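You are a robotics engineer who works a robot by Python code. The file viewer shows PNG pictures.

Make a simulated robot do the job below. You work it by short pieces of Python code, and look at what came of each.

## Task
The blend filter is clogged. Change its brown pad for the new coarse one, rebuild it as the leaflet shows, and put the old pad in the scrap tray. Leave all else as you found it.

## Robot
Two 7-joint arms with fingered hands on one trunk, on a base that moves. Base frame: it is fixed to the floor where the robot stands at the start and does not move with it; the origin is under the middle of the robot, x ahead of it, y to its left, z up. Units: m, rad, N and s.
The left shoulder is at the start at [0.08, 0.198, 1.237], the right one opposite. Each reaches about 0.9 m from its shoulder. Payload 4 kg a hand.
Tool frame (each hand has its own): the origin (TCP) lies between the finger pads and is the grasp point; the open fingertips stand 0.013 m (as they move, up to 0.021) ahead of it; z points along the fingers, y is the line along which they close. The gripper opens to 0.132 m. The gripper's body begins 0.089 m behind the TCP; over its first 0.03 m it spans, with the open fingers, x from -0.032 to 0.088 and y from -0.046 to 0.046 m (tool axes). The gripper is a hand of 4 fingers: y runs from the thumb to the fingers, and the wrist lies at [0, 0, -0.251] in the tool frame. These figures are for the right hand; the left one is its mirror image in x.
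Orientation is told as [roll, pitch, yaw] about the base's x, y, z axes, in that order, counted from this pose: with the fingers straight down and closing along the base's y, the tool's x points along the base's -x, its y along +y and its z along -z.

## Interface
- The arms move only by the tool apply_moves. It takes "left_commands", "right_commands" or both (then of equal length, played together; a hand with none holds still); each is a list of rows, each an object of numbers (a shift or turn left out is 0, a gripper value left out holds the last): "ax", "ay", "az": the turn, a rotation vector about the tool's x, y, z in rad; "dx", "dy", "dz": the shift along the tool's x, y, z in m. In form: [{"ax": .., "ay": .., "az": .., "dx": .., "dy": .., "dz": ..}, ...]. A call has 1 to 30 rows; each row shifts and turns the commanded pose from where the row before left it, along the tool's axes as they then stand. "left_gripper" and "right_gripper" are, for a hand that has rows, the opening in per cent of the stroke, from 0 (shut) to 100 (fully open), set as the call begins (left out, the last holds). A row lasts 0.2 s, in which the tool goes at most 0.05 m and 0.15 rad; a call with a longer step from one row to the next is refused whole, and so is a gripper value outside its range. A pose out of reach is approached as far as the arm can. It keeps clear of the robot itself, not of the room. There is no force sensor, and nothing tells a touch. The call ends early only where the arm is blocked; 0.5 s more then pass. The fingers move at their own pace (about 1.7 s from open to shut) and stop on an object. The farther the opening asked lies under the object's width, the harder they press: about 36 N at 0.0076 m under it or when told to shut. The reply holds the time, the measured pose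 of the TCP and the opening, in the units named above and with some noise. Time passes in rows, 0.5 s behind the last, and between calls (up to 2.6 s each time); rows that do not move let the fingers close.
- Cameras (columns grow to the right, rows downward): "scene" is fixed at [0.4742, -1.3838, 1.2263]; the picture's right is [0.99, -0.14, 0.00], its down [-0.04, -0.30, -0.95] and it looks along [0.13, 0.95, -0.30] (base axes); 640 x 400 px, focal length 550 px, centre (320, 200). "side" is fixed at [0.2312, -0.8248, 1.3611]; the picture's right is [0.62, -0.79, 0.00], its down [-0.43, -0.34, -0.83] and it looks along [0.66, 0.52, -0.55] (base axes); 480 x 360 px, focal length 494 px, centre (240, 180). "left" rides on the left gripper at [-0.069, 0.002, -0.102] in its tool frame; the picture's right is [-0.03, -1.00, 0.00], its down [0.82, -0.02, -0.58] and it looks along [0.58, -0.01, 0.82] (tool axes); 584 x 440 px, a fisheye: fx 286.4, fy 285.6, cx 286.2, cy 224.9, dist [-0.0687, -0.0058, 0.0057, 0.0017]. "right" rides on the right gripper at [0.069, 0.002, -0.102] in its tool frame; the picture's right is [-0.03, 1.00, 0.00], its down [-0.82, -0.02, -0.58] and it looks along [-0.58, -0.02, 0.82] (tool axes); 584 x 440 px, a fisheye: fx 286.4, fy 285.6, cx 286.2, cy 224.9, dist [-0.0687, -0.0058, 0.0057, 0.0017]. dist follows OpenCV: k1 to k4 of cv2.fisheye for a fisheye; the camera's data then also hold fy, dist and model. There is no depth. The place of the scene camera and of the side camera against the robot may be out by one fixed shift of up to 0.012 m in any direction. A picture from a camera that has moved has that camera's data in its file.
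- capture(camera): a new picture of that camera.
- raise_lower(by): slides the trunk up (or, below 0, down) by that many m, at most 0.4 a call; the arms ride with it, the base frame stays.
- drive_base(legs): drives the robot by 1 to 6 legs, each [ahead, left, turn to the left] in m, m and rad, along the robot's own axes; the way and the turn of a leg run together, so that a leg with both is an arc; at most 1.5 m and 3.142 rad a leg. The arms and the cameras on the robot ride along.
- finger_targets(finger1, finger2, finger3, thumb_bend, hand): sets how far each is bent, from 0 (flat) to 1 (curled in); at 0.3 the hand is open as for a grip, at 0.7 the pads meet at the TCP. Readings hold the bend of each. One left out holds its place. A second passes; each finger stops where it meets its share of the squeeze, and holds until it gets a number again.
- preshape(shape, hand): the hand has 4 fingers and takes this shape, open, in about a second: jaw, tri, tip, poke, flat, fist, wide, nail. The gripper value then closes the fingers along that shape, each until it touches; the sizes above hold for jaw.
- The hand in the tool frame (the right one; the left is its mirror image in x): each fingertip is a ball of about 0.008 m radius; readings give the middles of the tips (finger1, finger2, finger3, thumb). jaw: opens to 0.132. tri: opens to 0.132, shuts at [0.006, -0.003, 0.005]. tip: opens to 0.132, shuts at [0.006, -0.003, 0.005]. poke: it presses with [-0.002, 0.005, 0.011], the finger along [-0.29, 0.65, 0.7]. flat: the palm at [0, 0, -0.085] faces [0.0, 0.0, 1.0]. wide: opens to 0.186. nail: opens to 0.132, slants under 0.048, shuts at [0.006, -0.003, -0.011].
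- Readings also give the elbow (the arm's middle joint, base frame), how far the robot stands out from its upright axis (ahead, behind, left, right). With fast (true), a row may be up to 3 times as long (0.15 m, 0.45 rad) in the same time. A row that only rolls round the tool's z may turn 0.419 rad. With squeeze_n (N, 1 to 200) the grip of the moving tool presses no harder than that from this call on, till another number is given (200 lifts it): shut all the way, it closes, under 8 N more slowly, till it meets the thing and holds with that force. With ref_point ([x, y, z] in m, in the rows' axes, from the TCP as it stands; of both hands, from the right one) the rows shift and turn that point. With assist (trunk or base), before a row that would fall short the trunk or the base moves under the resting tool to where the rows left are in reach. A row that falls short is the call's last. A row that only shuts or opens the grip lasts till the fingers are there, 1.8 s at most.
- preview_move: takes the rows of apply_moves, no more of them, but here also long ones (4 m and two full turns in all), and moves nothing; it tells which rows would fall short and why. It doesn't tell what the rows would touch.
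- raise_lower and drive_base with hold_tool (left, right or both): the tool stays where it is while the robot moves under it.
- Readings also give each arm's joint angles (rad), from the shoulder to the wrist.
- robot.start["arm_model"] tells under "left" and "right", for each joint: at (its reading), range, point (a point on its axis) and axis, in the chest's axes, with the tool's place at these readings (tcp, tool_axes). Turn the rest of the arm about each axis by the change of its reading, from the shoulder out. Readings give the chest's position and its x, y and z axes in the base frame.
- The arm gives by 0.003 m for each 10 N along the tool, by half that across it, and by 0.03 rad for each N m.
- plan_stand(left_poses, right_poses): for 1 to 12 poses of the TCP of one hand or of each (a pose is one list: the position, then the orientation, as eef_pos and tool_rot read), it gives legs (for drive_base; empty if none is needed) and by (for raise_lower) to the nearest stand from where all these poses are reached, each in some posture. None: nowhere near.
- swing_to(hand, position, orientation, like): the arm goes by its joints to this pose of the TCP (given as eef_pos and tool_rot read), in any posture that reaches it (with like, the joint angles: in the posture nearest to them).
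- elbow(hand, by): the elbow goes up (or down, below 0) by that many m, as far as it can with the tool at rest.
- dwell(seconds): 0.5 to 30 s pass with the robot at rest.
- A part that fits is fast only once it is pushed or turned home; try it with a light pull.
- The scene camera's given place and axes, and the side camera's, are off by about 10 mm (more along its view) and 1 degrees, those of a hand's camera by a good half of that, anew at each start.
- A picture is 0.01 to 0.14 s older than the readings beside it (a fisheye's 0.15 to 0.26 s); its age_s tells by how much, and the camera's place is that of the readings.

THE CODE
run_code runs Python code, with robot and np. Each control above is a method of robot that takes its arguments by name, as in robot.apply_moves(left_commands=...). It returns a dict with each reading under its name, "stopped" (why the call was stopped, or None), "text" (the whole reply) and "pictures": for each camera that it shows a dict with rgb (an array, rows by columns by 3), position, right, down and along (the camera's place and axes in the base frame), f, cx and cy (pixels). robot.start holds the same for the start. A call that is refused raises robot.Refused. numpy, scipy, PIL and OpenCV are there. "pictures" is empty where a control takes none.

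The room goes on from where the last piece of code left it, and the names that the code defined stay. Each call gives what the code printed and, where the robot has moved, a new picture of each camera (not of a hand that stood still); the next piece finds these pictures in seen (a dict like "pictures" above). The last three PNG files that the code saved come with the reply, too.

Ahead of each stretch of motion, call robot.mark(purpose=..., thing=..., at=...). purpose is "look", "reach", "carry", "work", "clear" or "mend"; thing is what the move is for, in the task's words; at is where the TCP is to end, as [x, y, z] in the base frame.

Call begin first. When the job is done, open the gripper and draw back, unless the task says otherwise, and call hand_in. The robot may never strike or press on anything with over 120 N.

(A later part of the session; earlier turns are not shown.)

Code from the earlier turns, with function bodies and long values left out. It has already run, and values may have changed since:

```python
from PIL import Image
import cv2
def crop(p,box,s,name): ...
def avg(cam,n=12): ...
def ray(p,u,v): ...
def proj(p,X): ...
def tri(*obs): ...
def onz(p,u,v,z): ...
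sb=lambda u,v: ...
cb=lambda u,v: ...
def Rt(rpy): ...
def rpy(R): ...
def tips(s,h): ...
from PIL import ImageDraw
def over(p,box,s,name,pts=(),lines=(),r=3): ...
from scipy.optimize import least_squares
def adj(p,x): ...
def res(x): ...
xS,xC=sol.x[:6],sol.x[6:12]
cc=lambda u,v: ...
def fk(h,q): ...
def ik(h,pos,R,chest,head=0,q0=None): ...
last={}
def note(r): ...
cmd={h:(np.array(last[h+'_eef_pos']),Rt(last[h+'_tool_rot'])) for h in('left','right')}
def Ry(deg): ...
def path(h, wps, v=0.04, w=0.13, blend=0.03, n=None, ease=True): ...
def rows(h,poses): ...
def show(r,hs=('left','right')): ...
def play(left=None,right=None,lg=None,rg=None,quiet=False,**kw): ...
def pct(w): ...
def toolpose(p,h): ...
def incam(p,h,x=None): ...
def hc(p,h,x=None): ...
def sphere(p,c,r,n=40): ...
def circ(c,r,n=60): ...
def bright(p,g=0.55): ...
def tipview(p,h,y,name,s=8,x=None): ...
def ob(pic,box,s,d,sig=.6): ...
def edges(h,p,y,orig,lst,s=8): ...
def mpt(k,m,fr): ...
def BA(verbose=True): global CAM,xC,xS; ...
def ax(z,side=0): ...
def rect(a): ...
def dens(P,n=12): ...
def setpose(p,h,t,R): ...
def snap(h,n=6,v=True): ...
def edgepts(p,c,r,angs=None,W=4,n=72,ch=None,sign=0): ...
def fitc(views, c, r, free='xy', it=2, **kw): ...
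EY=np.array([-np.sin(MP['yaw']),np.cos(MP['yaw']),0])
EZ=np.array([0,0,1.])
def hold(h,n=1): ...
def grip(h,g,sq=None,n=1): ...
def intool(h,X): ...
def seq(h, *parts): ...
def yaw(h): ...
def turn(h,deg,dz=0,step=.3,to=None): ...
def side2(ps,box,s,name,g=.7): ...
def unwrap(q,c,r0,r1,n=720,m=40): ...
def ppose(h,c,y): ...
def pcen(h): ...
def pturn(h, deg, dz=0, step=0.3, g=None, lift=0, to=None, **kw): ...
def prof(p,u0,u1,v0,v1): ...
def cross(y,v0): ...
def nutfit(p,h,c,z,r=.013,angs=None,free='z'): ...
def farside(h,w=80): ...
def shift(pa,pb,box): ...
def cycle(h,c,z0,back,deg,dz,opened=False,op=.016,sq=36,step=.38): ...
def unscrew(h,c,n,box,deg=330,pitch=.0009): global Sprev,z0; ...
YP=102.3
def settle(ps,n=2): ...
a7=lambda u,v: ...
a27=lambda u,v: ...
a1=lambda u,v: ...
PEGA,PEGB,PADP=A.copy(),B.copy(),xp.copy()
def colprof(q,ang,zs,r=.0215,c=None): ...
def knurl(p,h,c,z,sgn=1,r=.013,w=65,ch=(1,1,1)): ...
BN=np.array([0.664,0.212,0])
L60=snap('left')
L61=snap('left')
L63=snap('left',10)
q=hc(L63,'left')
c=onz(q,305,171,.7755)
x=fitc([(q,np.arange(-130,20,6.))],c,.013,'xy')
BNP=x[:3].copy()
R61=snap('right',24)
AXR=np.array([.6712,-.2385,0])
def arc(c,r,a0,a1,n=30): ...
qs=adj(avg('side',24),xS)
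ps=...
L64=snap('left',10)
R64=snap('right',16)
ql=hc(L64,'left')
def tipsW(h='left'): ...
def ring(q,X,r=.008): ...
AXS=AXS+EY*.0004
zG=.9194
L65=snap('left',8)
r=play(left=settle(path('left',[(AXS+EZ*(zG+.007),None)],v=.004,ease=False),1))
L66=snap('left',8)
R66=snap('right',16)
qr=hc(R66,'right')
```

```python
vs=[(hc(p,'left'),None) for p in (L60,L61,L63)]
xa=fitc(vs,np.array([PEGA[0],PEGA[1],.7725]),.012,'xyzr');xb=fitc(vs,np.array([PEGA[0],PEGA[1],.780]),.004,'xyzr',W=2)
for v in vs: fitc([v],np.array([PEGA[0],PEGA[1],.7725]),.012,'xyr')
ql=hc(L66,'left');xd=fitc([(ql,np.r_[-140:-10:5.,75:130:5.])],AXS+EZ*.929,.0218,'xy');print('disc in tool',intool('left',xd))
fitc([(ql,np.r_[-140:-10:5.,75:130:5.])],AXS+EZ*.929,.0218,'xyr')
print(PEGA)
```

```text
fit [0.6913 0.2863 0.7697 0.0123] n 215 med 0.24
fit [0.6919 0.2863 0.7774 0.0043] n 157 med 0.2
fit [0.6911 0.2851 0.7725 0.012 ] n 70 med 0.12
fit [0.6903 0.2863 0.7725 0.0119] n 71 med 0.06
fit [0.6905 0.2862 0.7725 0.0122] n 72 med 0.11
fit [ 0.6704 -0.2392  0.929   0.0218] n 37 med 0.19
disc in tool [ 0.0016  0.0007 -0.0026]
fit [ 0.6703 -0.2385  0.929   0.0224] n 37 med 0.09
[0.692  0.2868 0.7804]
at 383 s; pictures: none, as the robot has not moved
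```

```python
PA=np.array([.6910,.2865,0])
z0=cmd['left'][0][2]
pl=seq('left',([(AXS+EZ*(z0+.016),None)],dict(v=.008,ease=False)),
 ([(AXS+EZ*1.012,None),(AXS+EY*.13+EZ*1.012,None),(PA+EZ*.93,None),(PA+EZ*.801,None)],dict(v=.038,blend=[.02,.08,.06])))
pr=hold('right',8)+path('right',[(np.array([.693,-.385,1.005]),None),(AXS+EZ*1.005,Ry(YP)),(AXS+EZ*.945,None)],v=.032,blend=[.03,.03])
print(len(pl),len(pr),min(np.linalg.norm((a[0]-b[0])[:2]) for a,b in zip(pl,pr)))
robot.mark(purpose='carry',thing='grey disc and top blue spacer',at=[.691,.2865,.7825])
r=play(left=settle(pl,1),right=pr,rg=pct(.048));print(r['left_fingertips'])
L67=snap('left',8);R67=snap('right',12);ql=hc(L67,'left');qr=hc(R67,'right')
over(bright(ql,.7),(190,120,370,300),5,'a.png',lines=[circ(PA+EZ*.7715,.012),circ(PA+EZ*.779,.004)])
over(bright(qr,.6),(190,100,380,290),5,'b.png',lines=[circ(AXS+EZ*.908,.022),circ(AXS+EZ*.935,.002)])
```

```text
23 18 0.16934108486299404
t 389.2 stopped None chest [0.2095, -0.036, 1.3593]
  left [0.6924, 0.2846, 0.8] [0.002, -0.001, 1.782] w 0.0238 cmd [0.691  0.2865 0.801 ] q [0.171, 0.047, 0.553, 1.023, 2.487, 1.986, -0.714]
  right [0.6697, -0.2371, 0.9468] [-0.001, -0.002, 1.79] w 0.0479 cmd [ 0.6707 -0.2374  0.945 ] q [0.131, -0.511, 1.312, 1.141, 2.143, 2.522, -1.251]
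[[-0.0187, 0.0191, 0.005], [0.018, 0.0189, 0.0055], [0.0177, -0.0171, 0.0042], [-0.0192, -0.0185, 0.0048]]
left cam-cmd [ 0.0015 -0.0013  0.0001] read-cmd [ 0.0014 -0.0019 -0.001 ] mean [ 0.0004 -0.001   0.0007] rot err [-0.0011  0.0032 -0.0035]
right cam-cmd [-0.0003  0.      0.0011] read-cmd [-0.001   0.0003  0.0018] mean [-0.0016  0.0003  0.0014] rot err [ 0.0012 -0.0006  0.0048]
at 389 s; pictures: scene, right, left, side, a.png, b.png
```

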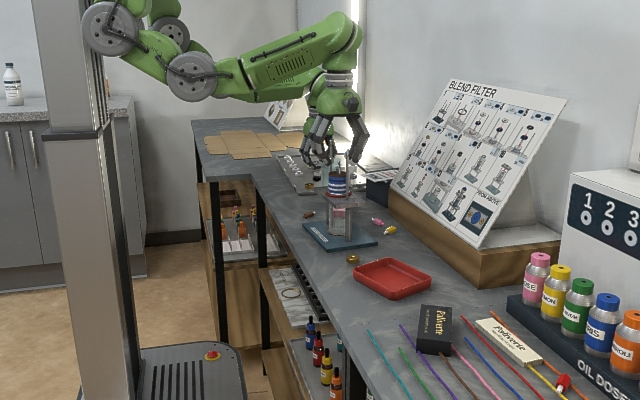

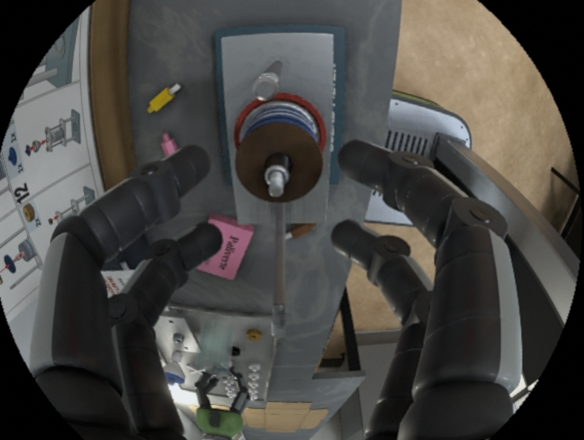

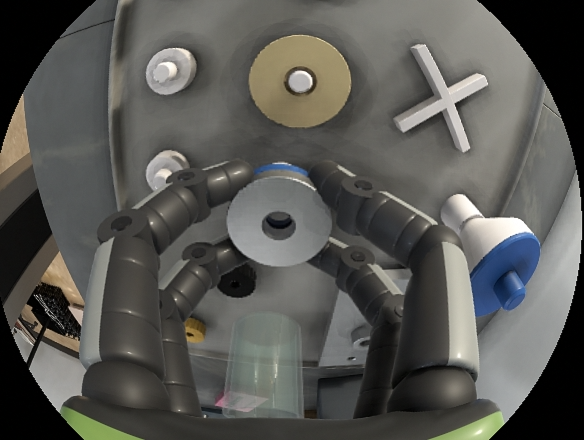

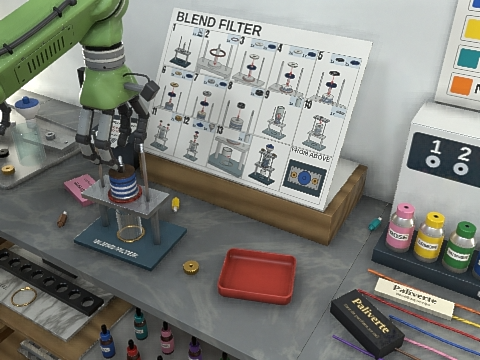

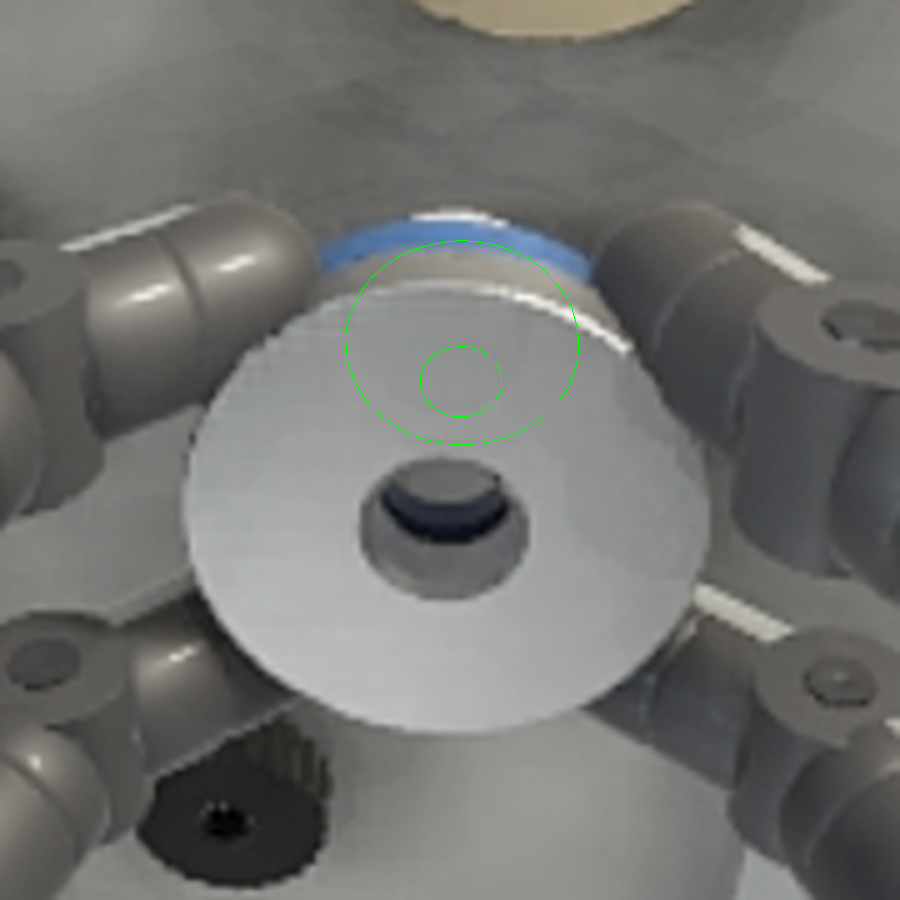

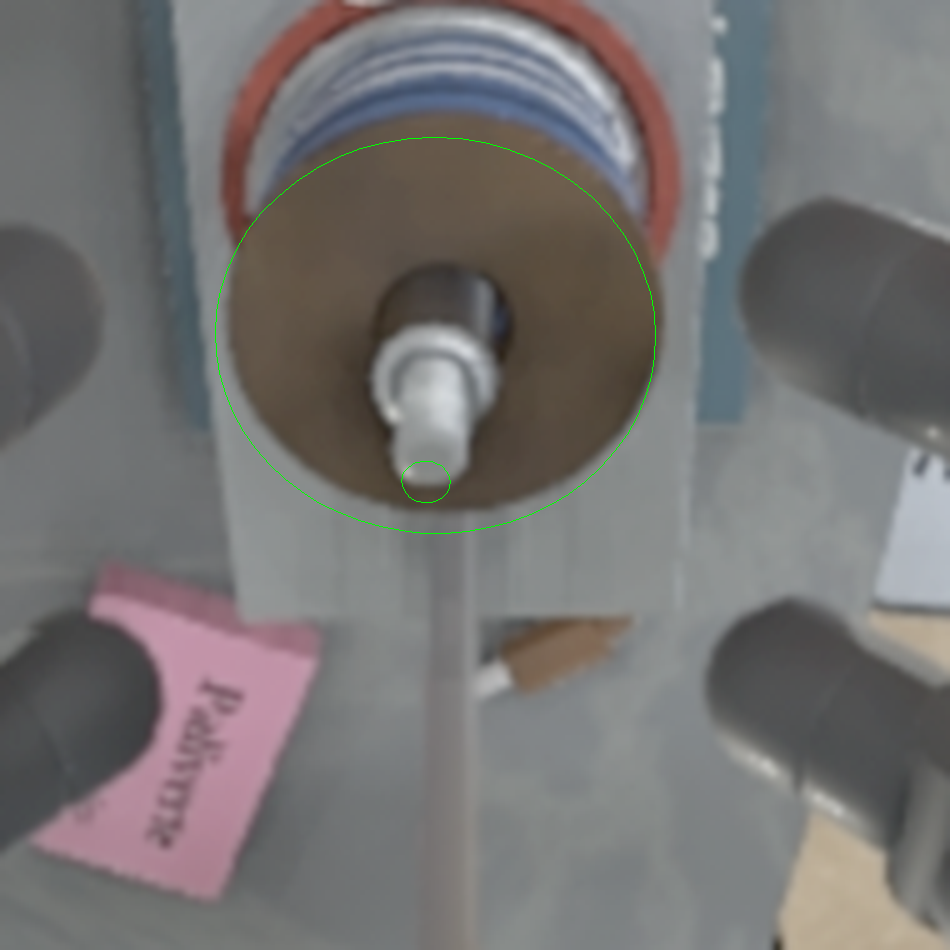

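```python
qr=hc(R67,'right');qw=hc(R64,'right')
for rr in (.0215,.022):
    x=fitc([(qr,np.arange(15,191,4.))],AXS+EZ*.907+np.array([-.0003,-.0022,0]),rr,'xyz',ch=[1,0,-1],sign=-1);print(rr,x)
# far rim from above + brown/blue border seen from the side
e1=edgepts(qr,x[:3],x[3],np.arange(15,191,4.),ch=[1,0,-1],sign=-1)
e2=edgepts(qw,AXS+EZ*.908,.0215,np.r_[-130:-95:4.,-65:-25:4.],W=2,ch=[1,0,-1],sign=1)
Rs=[ray(qr,*u) for u in e1]+[ray(qw,*u) for u in e2];O=np.array([a for a,b in Rs]);D=np.array([b for a,b in Rs])
f=lambda z:(np.linalg.norm((O+D*((z[2]-O[:,2])/D[:,2])[:,None])[:,:2]-z[:2],axis=1)-z[3])*1000
s=least_squares(f,x,loss='cauchy',f_scale=.25,x_scale=.001);print(len(e1),len(e2),s.x,np.median(np.abs(s.fun)));xb=s.x
print(tri((qr,190+433/5-.5,100+467/5-.5),(qw,215+507/9-.5,275+718/9-.5)))
ql=hc(L67,'left');xd=fitc([(ql,np.r_[-140:-10:5.,75:130:5.])],PA+EZ*.805,.022,'xyz');print('disc in tool',intool('left',xd))
xt=fitc([(ql,None)],np.array([PADP[0],PADP[1],.7766]),.0215,'xyr');
over(bright(qr,.6),(220,100,340,220),8,'b.png',lines=[circ(xb[:3],xb[3])]+[circ(xb[:3]-EZ*.004,xb[3])])
qs=adj(avg('side',16),xS)
over(bright(qs,.7),(80,125,165,210),11,'c.png',lines=[arc(xb[:3],xb[3],-215,-35)]+[ring(qs,X) for X in tipsW('right')])
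```

```text
fit [ 0.6703 -0.2403  0.9088  0.0215] n 44 med 0.08
0.0215 [ 0.6703 -0.2403  0.9088  0.0215]
fit [ 0.6701 -0.239   0.9059  0.022 ] n 44 med 0.08
0.022 [ 0.6701 -0.239   0.9059  0.022 ]
44 18 [ 0.6704 -0.2406  0.9097  0.0213] 0.08984653547753317
(array([ 0.6699, -0.2385,  0.934 ]), [0.0004, 0.0004])
fit [0.6899 0.2875 0.8067 0.022 ] n 37 med 0.17
disc in tool [-0.0012  0.0008 -0.0057]
fit [0.6852 0.3434 0.7766 0.0221] n 72 med 0.07
at 389 s; pictures: b.png, c.png
```

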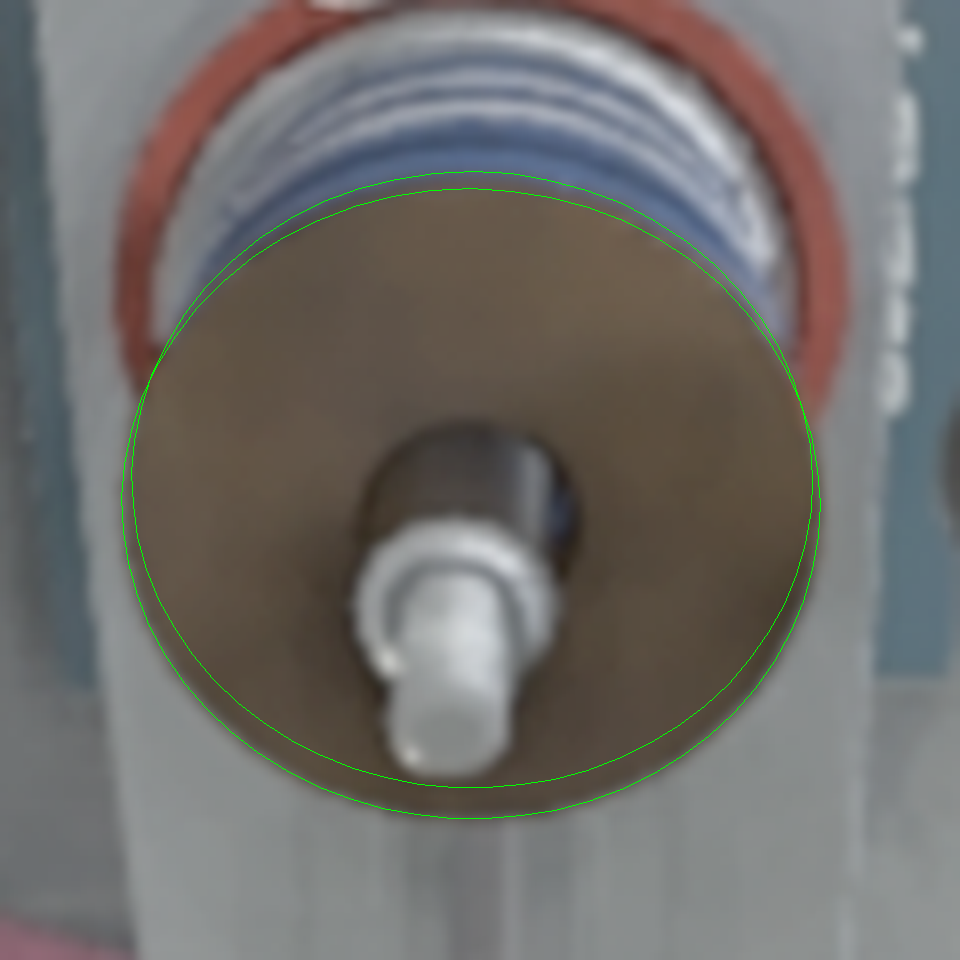

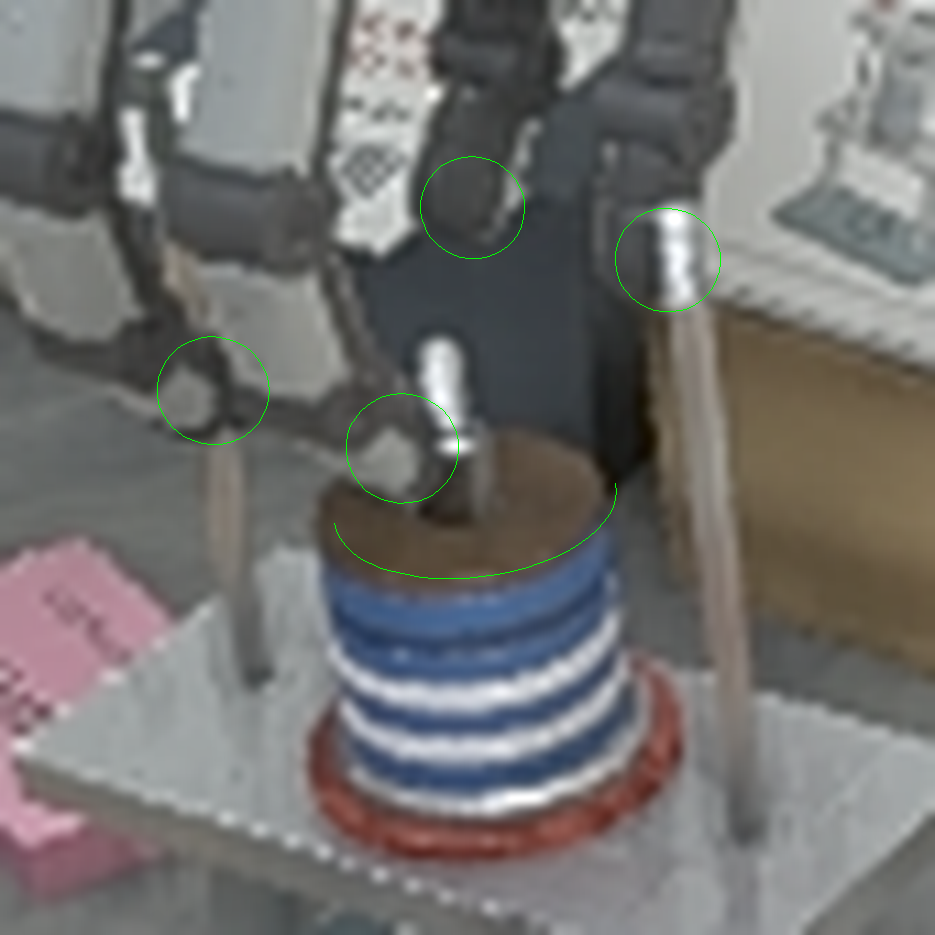

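```python
AXR=np.array([.6701,-.2393,0]);zB=.9155
r=play(left=path('left',[(PA+EZ*.7822,None)],v=.007),right=path('right',[(AXR+EZ*zB,None)],v=.012));print(r['left_fingertips'])
L68=snap('left',8)
robot.mark(purpose='reach',thing='brown pad',at=[.6701,-.2393,zB])
r=play(left=hold('left',1),right=hold('right',1),lg=pct(.048),rg=0,squeeze_n=3);print(r['left_fingertips'],r['right_fingertips'])
L69=snap('left',8);R69=snap('right',8)
side2([L67,L68,L69],(200,130,360,290),3,'a.png',.7)
side2([R67,R69],(200,110,360,270),4,'b.png',.6)
qs=adj(avg('side',16),xS)
over(bright(qs,.7),(80,125,165,210),11,'c.png',lines=[ring(qs,X) for X in tipsW('right')])
```

```text
t 390.7 stopped None chest [0.2113, -0.0365, 1.3529]
  left [0.6909, 0.2851, 0.7833] [0.002, -0.001, 1.782] w 0.0244 cmd [0.691  0.2865 0.7822] q [0.175, 0.07, 0.503, 1.021, 2.51, 1.944, -0.695]
  right [0.6686, -0.2401, 0.9181] [0.0, -0.003, 1.782] w 0.0479 cmd [ 0.6701 -0.2393  0.9155] q [0.136, -0.485, 1.216, 1.171, 2.203, 2.443, -1.19]
[[-0.0187, 0.0191, 0.005], [0.018, 0.0189, 0.0055], [0.0177, -0.0171, 0.0042], [-0.0192, -0.0185, 0.0048]]
left cam-cmd [0.0004 0.0005 0.0024] read-cmd [-0.0001 -0.0014  0.0011] mean [ 0.0003 -0.0009  0.0007] rot err [-0.0007  0.0026 -0.0043]
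t 392.4 stopped None chest [0.2112, -0.0364, 1.3529]
  left [0.6908, 0.2855, 0.7835] [0.002, -0.001, 1.782] w 0.0489 cmd [0.691  0.2865 0.7822] q [0.175, 0.07, 0.504, 1.021, 2.51, 1.944, -0.696]
  right [0.6707, -0.2401, 0.9178] [0.0, -0.003, 1.782] w 0.0248 cmd [ 0.6701 -0.2393  0.9155] q [0.136, -0.485, 1.216, 1.171, 2.201, 2.443, -1.192]
[[-0.0181, 0.0321, 0.005], [0.0174, 0.0319, 0.0046], [0.0186, -0.0321, 0.0052], [-0.0186, -0.0323, 0.0046]] [[0.0181, 0.02, 0.0043], [-0.0177, 0.0212, 0.0044], [-0.0184, -0.0214, 0.0048], [0.0197, -0.0189, 0.0054]]
left cam-cmd [0.0003 0.0009 0.0026] read-cmd [-0.0002 -0.001   0.0013] mean [ 0.0002 -0.0008  0.0008] rot err [-0.0006  0.0025 -0.0041]
right cam-cmd [-0.0002  0.0007  0.0006] read-cmd [ 0.0006 -0.0008  0.0023] mean [-0.0014  0.0003  0.0014] rot err [ 0.0024  0.0007 -0.0033]
at 392 s; pictures: scene, right, left, side, a.png, b.png, c.png
```

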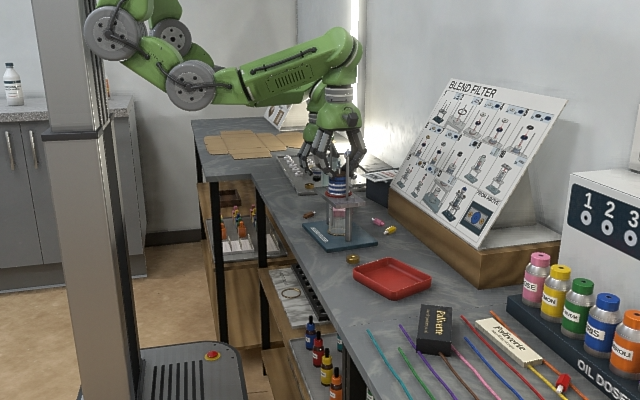

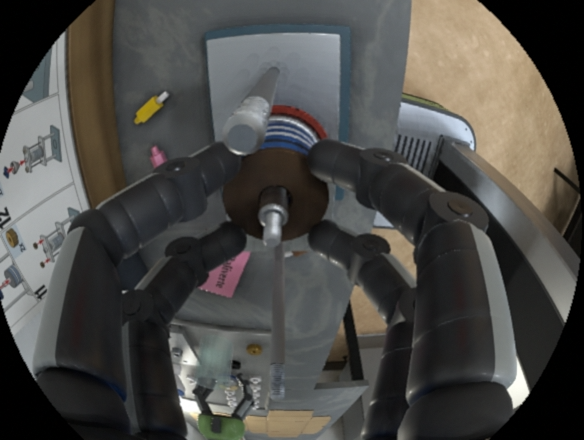

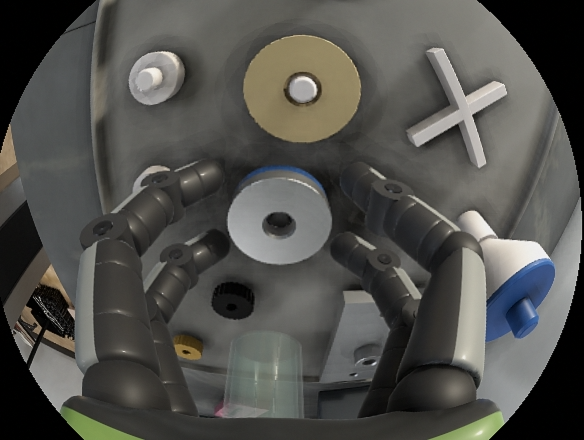

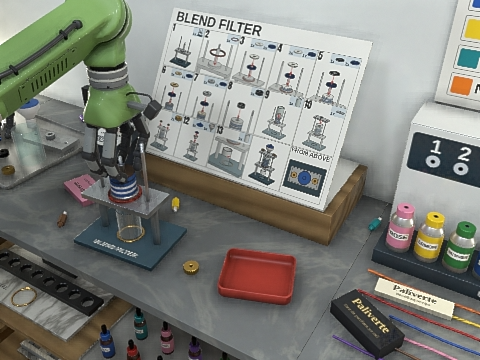

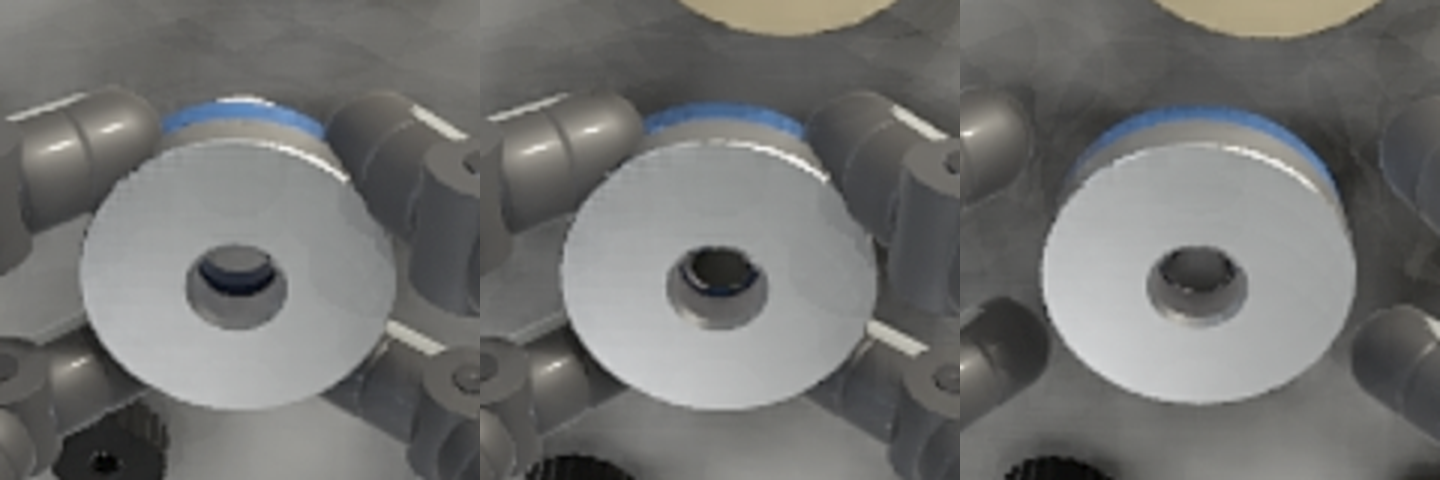

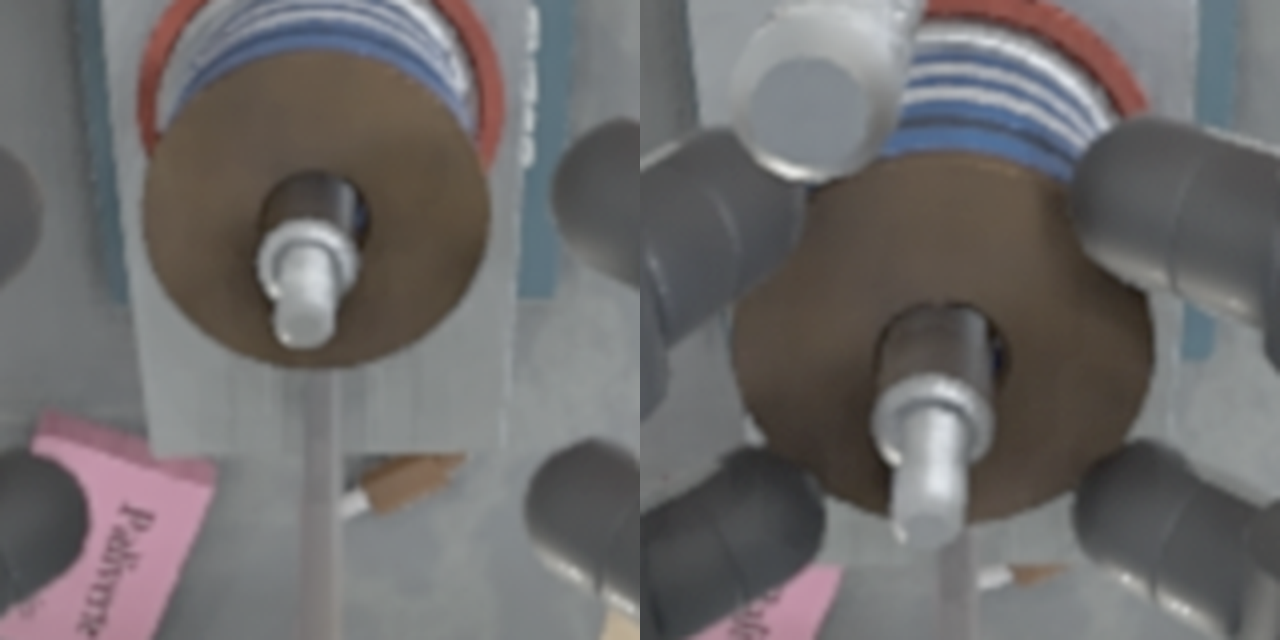

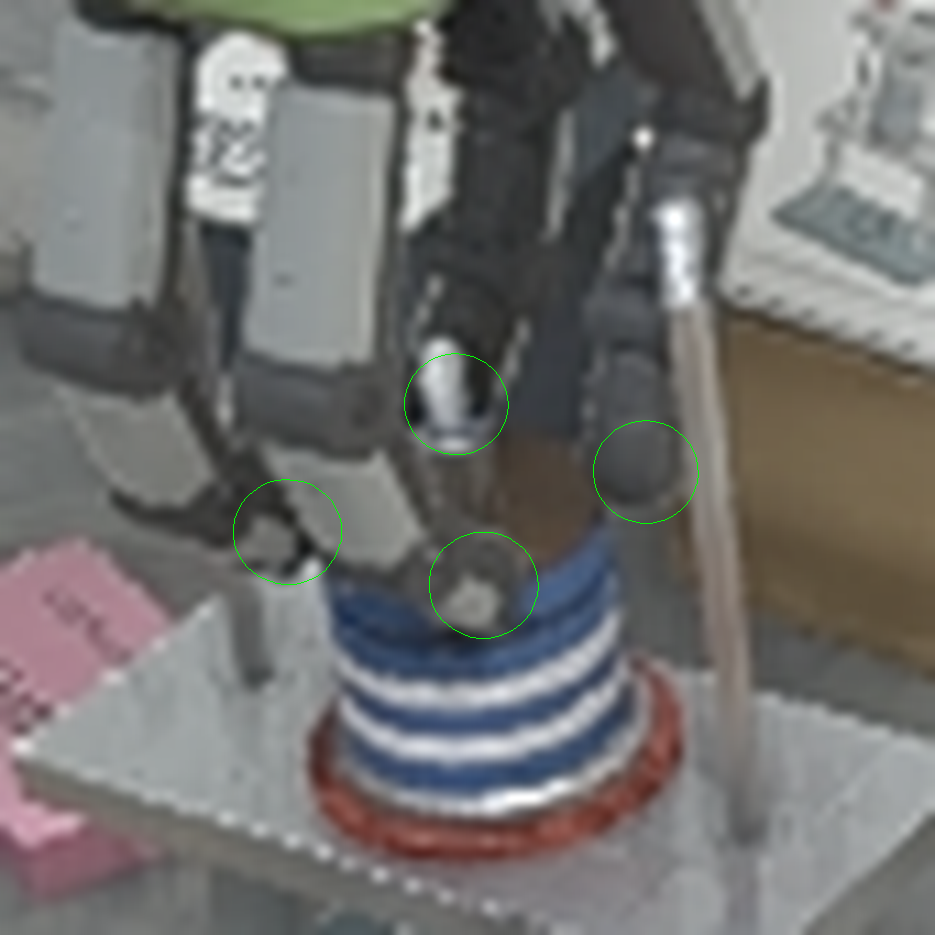

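```python
vs=[(hc(p,'left'),None) for p in (L67,L69)]
xt=fitc(vs,np.array([.6855,.3434,.7766]),.022,'xyzr')
for v in vs: fitc([v],np.array([.6855,.3434,.7766]),.022,'xyz')
robot.mark(purpose='carry',thing='brown pad',at=[.73,-.483,.785])
r=play(right=settle(path('right',[(AXR+EZ*(zB+.006),None)],v=.003,ease=False),1));print(r['right_fingertips'])
R70=snap('right',8)
side2([R69,R70],(200,110,360,270),4,'b.png',.6)
crop(bright(avg('side',16),.7),(80,125,165,210),11,'c.png')
```

```text
fit [0.6844 0.3443 0.7883 0.02  ] n 143 med 0.15
fit [0.6852 0.3435 0.7771 0.022 ] n 72 med 0.07
fit [0.6856 0.3422 0.7758 0.022 ] n 72 med 0.06
t 393.1 stopped None chest [0.2113, -0.0364, 1.3528]
  right [0.67, -0.2406, 0.9231] [0.001, -0.002, 1.784] w 0.0221 cmd [ 0.6701 -0.2393  0.9215] q [0.138, -0.492, 1.241, 1.166, 2.187, 2.466, -1.21]
[[0.0179, 0.017, 0.004], [-0.0186, 0.0175, 0.0041], [-0.0182, -0.0185, 0.0041], [0.0191, -0.0163, 0.0036]]
right cam-cmd [-0.0016 -0.0003  0.0006] read-cmd [-0.0001 -0.0013  0.0016] mean [-0.0013  0.0002  0.0013] rot err [ 0.0018  0.0013 -0.0022]
at 393 s; pictures: scene, right, side, b.png, c.png
```

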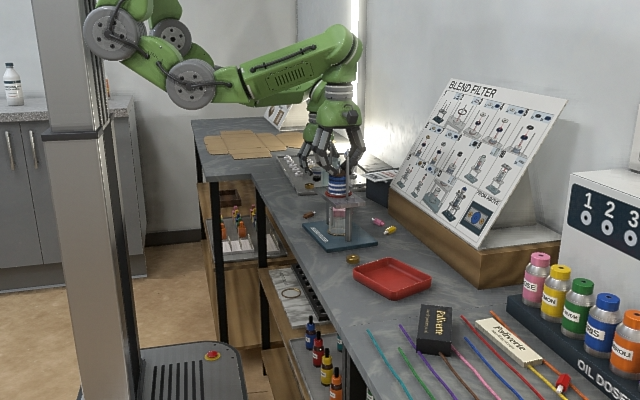

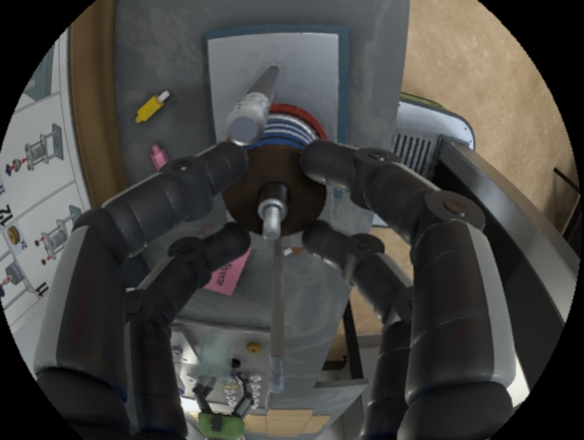

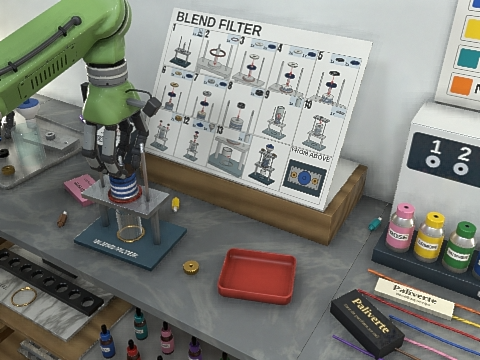

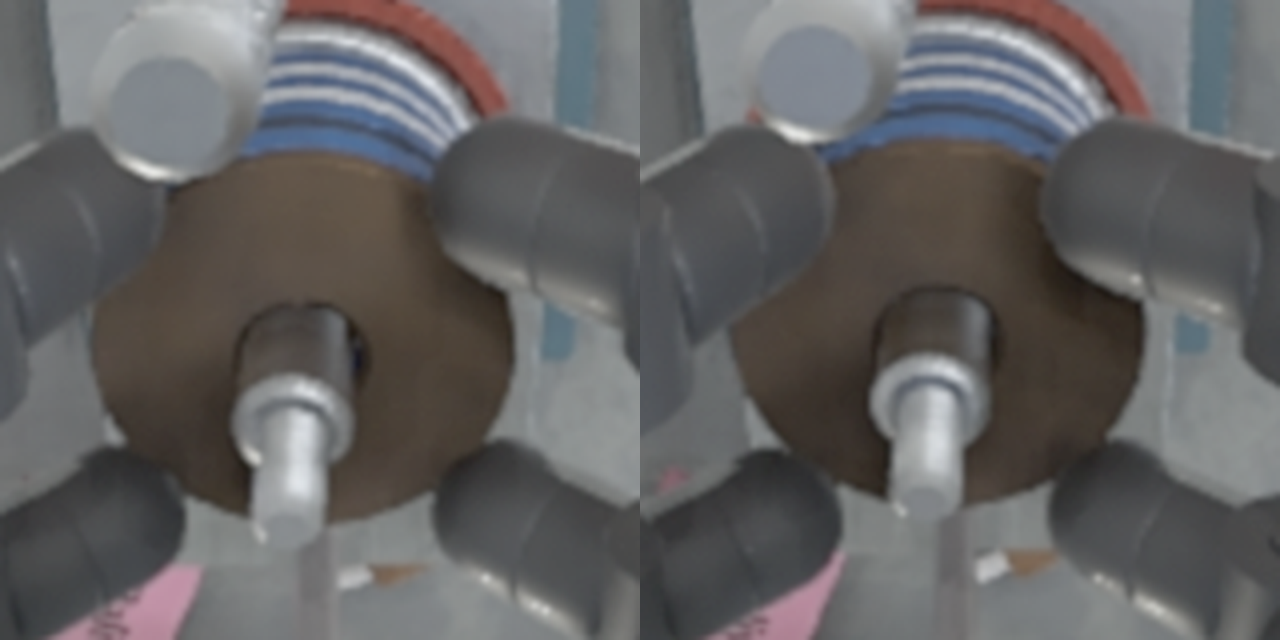

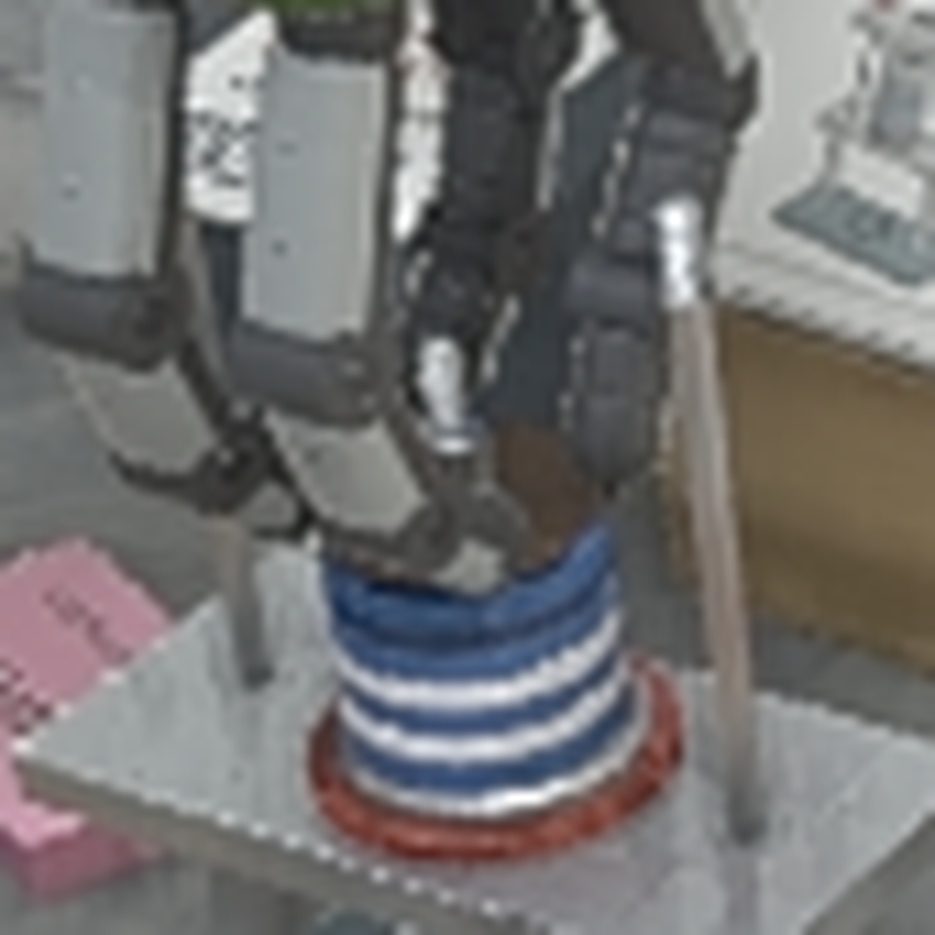

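```python
an=np.r_[0:32:3.,85:120:3.,172:205:3.]
for p in (R69,R70):
    q=hc(p,'right')
    for rr in (.0215,.022): fitc([(q,an)],AXR+EZ*.907,rr,'xyz',ch=[1,0,-1],sign=-1,W=3)
vs=[(hc(R67,'right'),np.arange(15,191,4.)),(hc(R69,'right'),an)]
fitc(vs,AXR+EZ*.907,.022,'xyzr',ch=[1,0,-1],sign=-1,W=3)
q=hc(R69,'right')
print(tri((hc(R67,'right'),190+433/5-.5,100+467/5-.5),(q,200+286/4-.5,110+525/4-.5),(hc(R70,'right'),200+(926-640)/4-.5,110+500/4-.5),(qw,215+507/9-.5,275+718/9-.5)))
T69=[AXR+EZ*zB+Ry(YP)@np.array(t) for t in [[0.0181, 0.02, 0.0043], [-0.0177, 0.0212, 0.0044], [-0.0184, -0.0214, 0.0048], [0.0197, -0.0189, 0.0054]]]
over(bright(q,.55),(200,110,360,270),6,'a.png',lines=[circ(AXR+EZ*.906,.022)]+[ring(q,X) for X in T69])
```

```text
fit [ 0.6699 -0.2397  0.9091  0.0215] n 26 med 0.08
fit [ 0.6697 -0.2383  0.9068  0.022 ] n 26 med 0.08
fit [ 0.6704 -0.2397  0.9117  0.0215] n 25 med 0.08
fit [ 0.6703 -0.2382  0.9092  0.022 ] n 25 med 0.09
fit [ 0.6703 -0.2417  0.9122  0.0209] n 70 med 0.14
(array([ 0.6701, -0.2378,  0.9339]), [0.0005, 0.0005, 0.0012, 0.0007])
at 393 s; pictures: a.png
```

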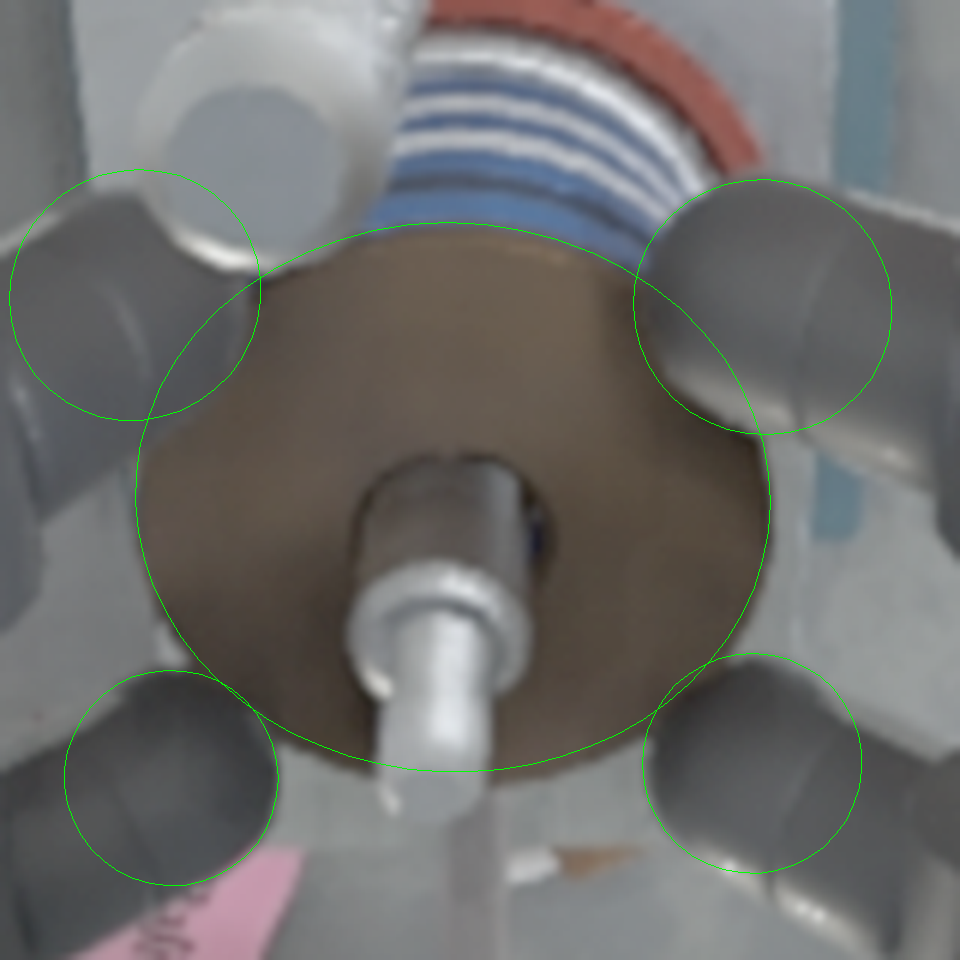

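```python
AXR=np.array([.6699,-.2383,0]);zB=.9122
robot.mark(purpose='mend',thing='brown pad',at=[.6699,-.2383,zB])
r=play(right=hold('right',1)+path('right',[(AXR+EZ*zB,None)],v=.004,ease=False),rg=pct(.044),quiet=True)
r=grip('right',0,4)
R71=snap('right',8)
robot.mark(purpose='carry',thing='brown pad',at=[.73,-.483,.785])
r=play(right=settle(path('right',[(AXR+EZ*(zB+.007),None)],v=.003,ease=False),2));print(r['right_fingertips'])
R72=snap('right',8)
for p in (R71,R72): fitc([(hc(p,'right'),an)],AXR+EZ*(p['cmd'][2]-.0054),.022,'xyz',ch=[1,0,-1],sign=-1,W=3)
side2([R71,R72],(200,110,360,270),4,'b.png',.6)
crop(bright(avg('side',16),.7),(80,125,165,210),11,'c.png')
```

```text
t 396.1 stopped None chest [0.2113, -0.0364, 1.3529]
  right [0.6697, -0.2377, 0.9142] [0.0, -0.002, 1.783] w 0.0271 cmd [ 0.6699 -0.2383  0.9122] q [0.134, -0.48, 1.204, 1.175, 2.208, 2.435, -1.182]
  tips [[0.0185, 0.0219, 0.0048], [-0.018, 0.0206, 0.0055], [-0.0185, -0.0207, 0.005], [0.0189, -0.0221, 0.0051]] bend [0.62, 0.62, 0.62, 0.61]
right cam-cmd [-0.0005 -0.0004  0.0007] read-cmd [-0.0002  0.0006  0.002 ] mean [-0.0012  0.0002  0.0013] rot err [ 0.0015  0.0009 -0.0021]
t 397.3 stopped None chest [0.2113, -0.0364, 1.3529]
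  right [0.6696, -0.2369, 0.9205] [0.0, -0.002, 1.783] w 0.0268 cmd [ 0.6699 -0.2383  0.9192] q [0.136, -0.487, 1.229, 1.168, 2.192, 2.457, -1.201]
[[0.0185, 0.0213, 0.0051], [-0.018, 0.0206, 0.0055], [-0.0185, -0.0207, 0.005], [0.0198, -0.0213, 0.0052]]
right cam-cmd [ 0.0003 -0.0006  0.0009] read-cmd [-0.0003  0.0014  0.0013] mean [-0.0009  0.0002  0.0013] rot err [ 0.0024  0.001  -0.0027]
fit [ 0.6696 -0.238   0.9063  0.022 ] n 26 med 0.06
fit [ 0.6698 -0.2384  0.9142  0.022 ] n 34 med 0.09
at 397 s; pictures: scene, right, side, b.png, c.png
```

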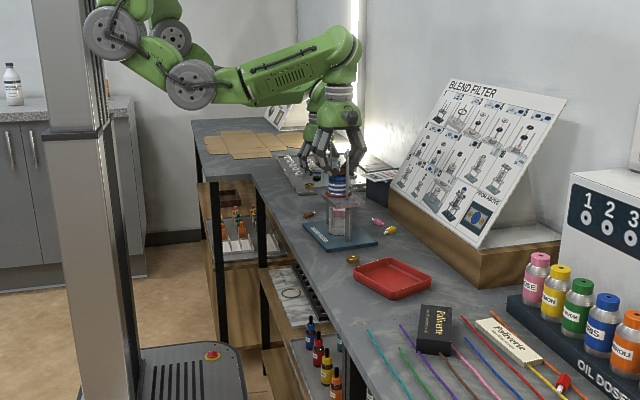

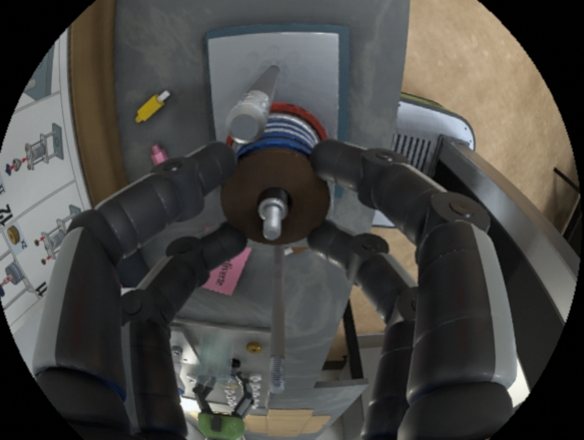

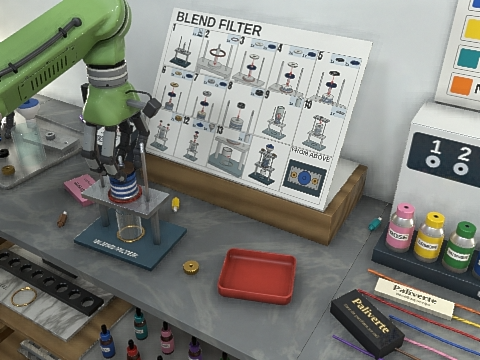

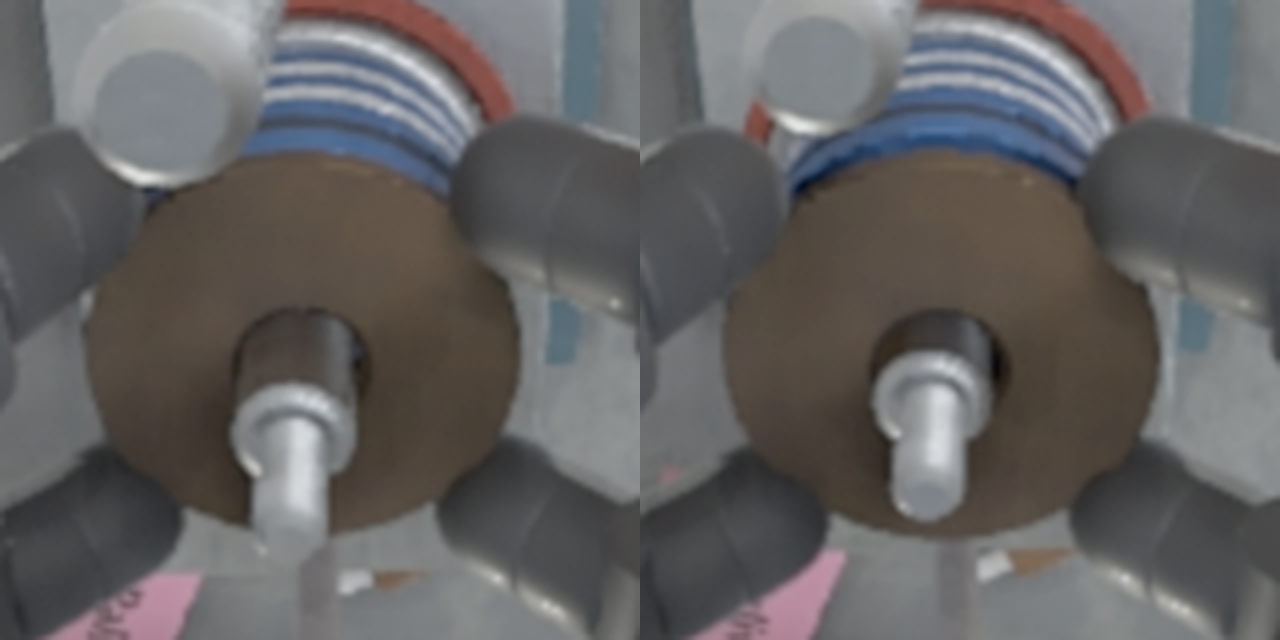

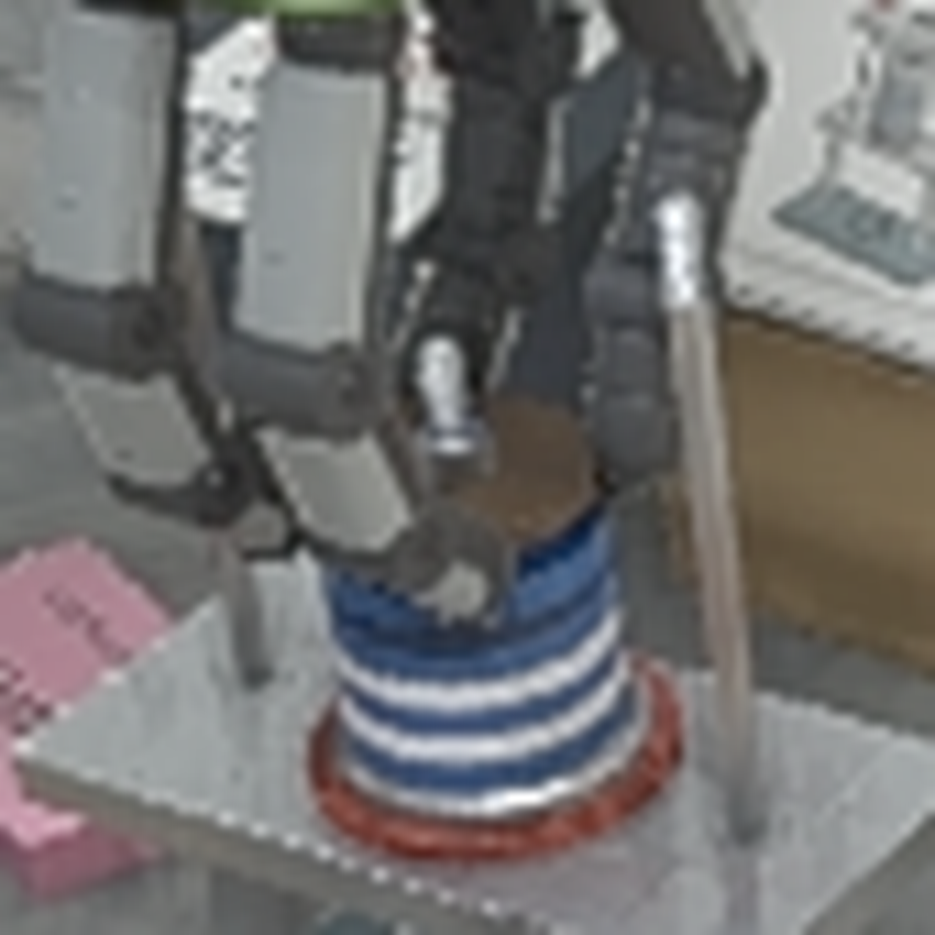

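```python
def rectify(q,c,z,half,s=6000,name=None,g=.7):
    n=int(2*half*s);u=(np.arange(n)+.5)/s-half
    # picture: up = base +x, right = base -y
    X=np.stack([c[0]-np.repeat(u,n),c[1]-np.tile(u,n),np.full(n*n,z)],1);uv=proj(q,X).astype(np.float32).reshape(n,n,2)
    im=Image.fromarray(cv2.remap(bright(q,g)['rgb'],uv[...,0],uv[...,1],cv2.INTER_CUBIC));d=ImageDraw.Draw(im)
    T=lambda P:[((c[1]-p[1]+half)*s,(c[0]-p[0]+half)*s) for p in P]
    return im,d,T
TP=np.array([.6854,.3429,0])
im,d,T=rectify(hc(L69,'left'),TP,.772,.085,5500)
for y,col in((YP,'red'),(YP+25,'lime'),(YP-25,'cyan')):
    for sx in(-1,1):
        for sy in(-1,1):
            d.line(T(circ(TP+Ry(y)@np.array([sx*.018,sy*.031,0]),.008)),fill=col)
im.save('a.png')
im,d,T=rectify(qw,np.array([.73,-.46]),.782,.12,4000)
for k in np.arange(-.12,.121,.02):
    d.line(T([[.73+k,-.34],[.73+k,-.58]]),fill=(0,120,0));d.line(T([[.61,-.46+k],[.85,-.46+k]]),fill=(0,120,0))
im.save('b.png')
im,d,T=rectify(adj(avg('side',8),xS),np.array([.73,-.46]),.782,.12,4000)
for k in np.arange(-.12,.121,.02):
    d.line(T([[.73+k,-.34],[.73+k,-.58]]),fill=(0,120,0));d.line(T([[.61,-.46+k],[.85,-.46+k]]),fill=(0,120,0))
im.save('c.png')
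```

```text
at 397 s; pictures: a.png, b.png, c.png
```

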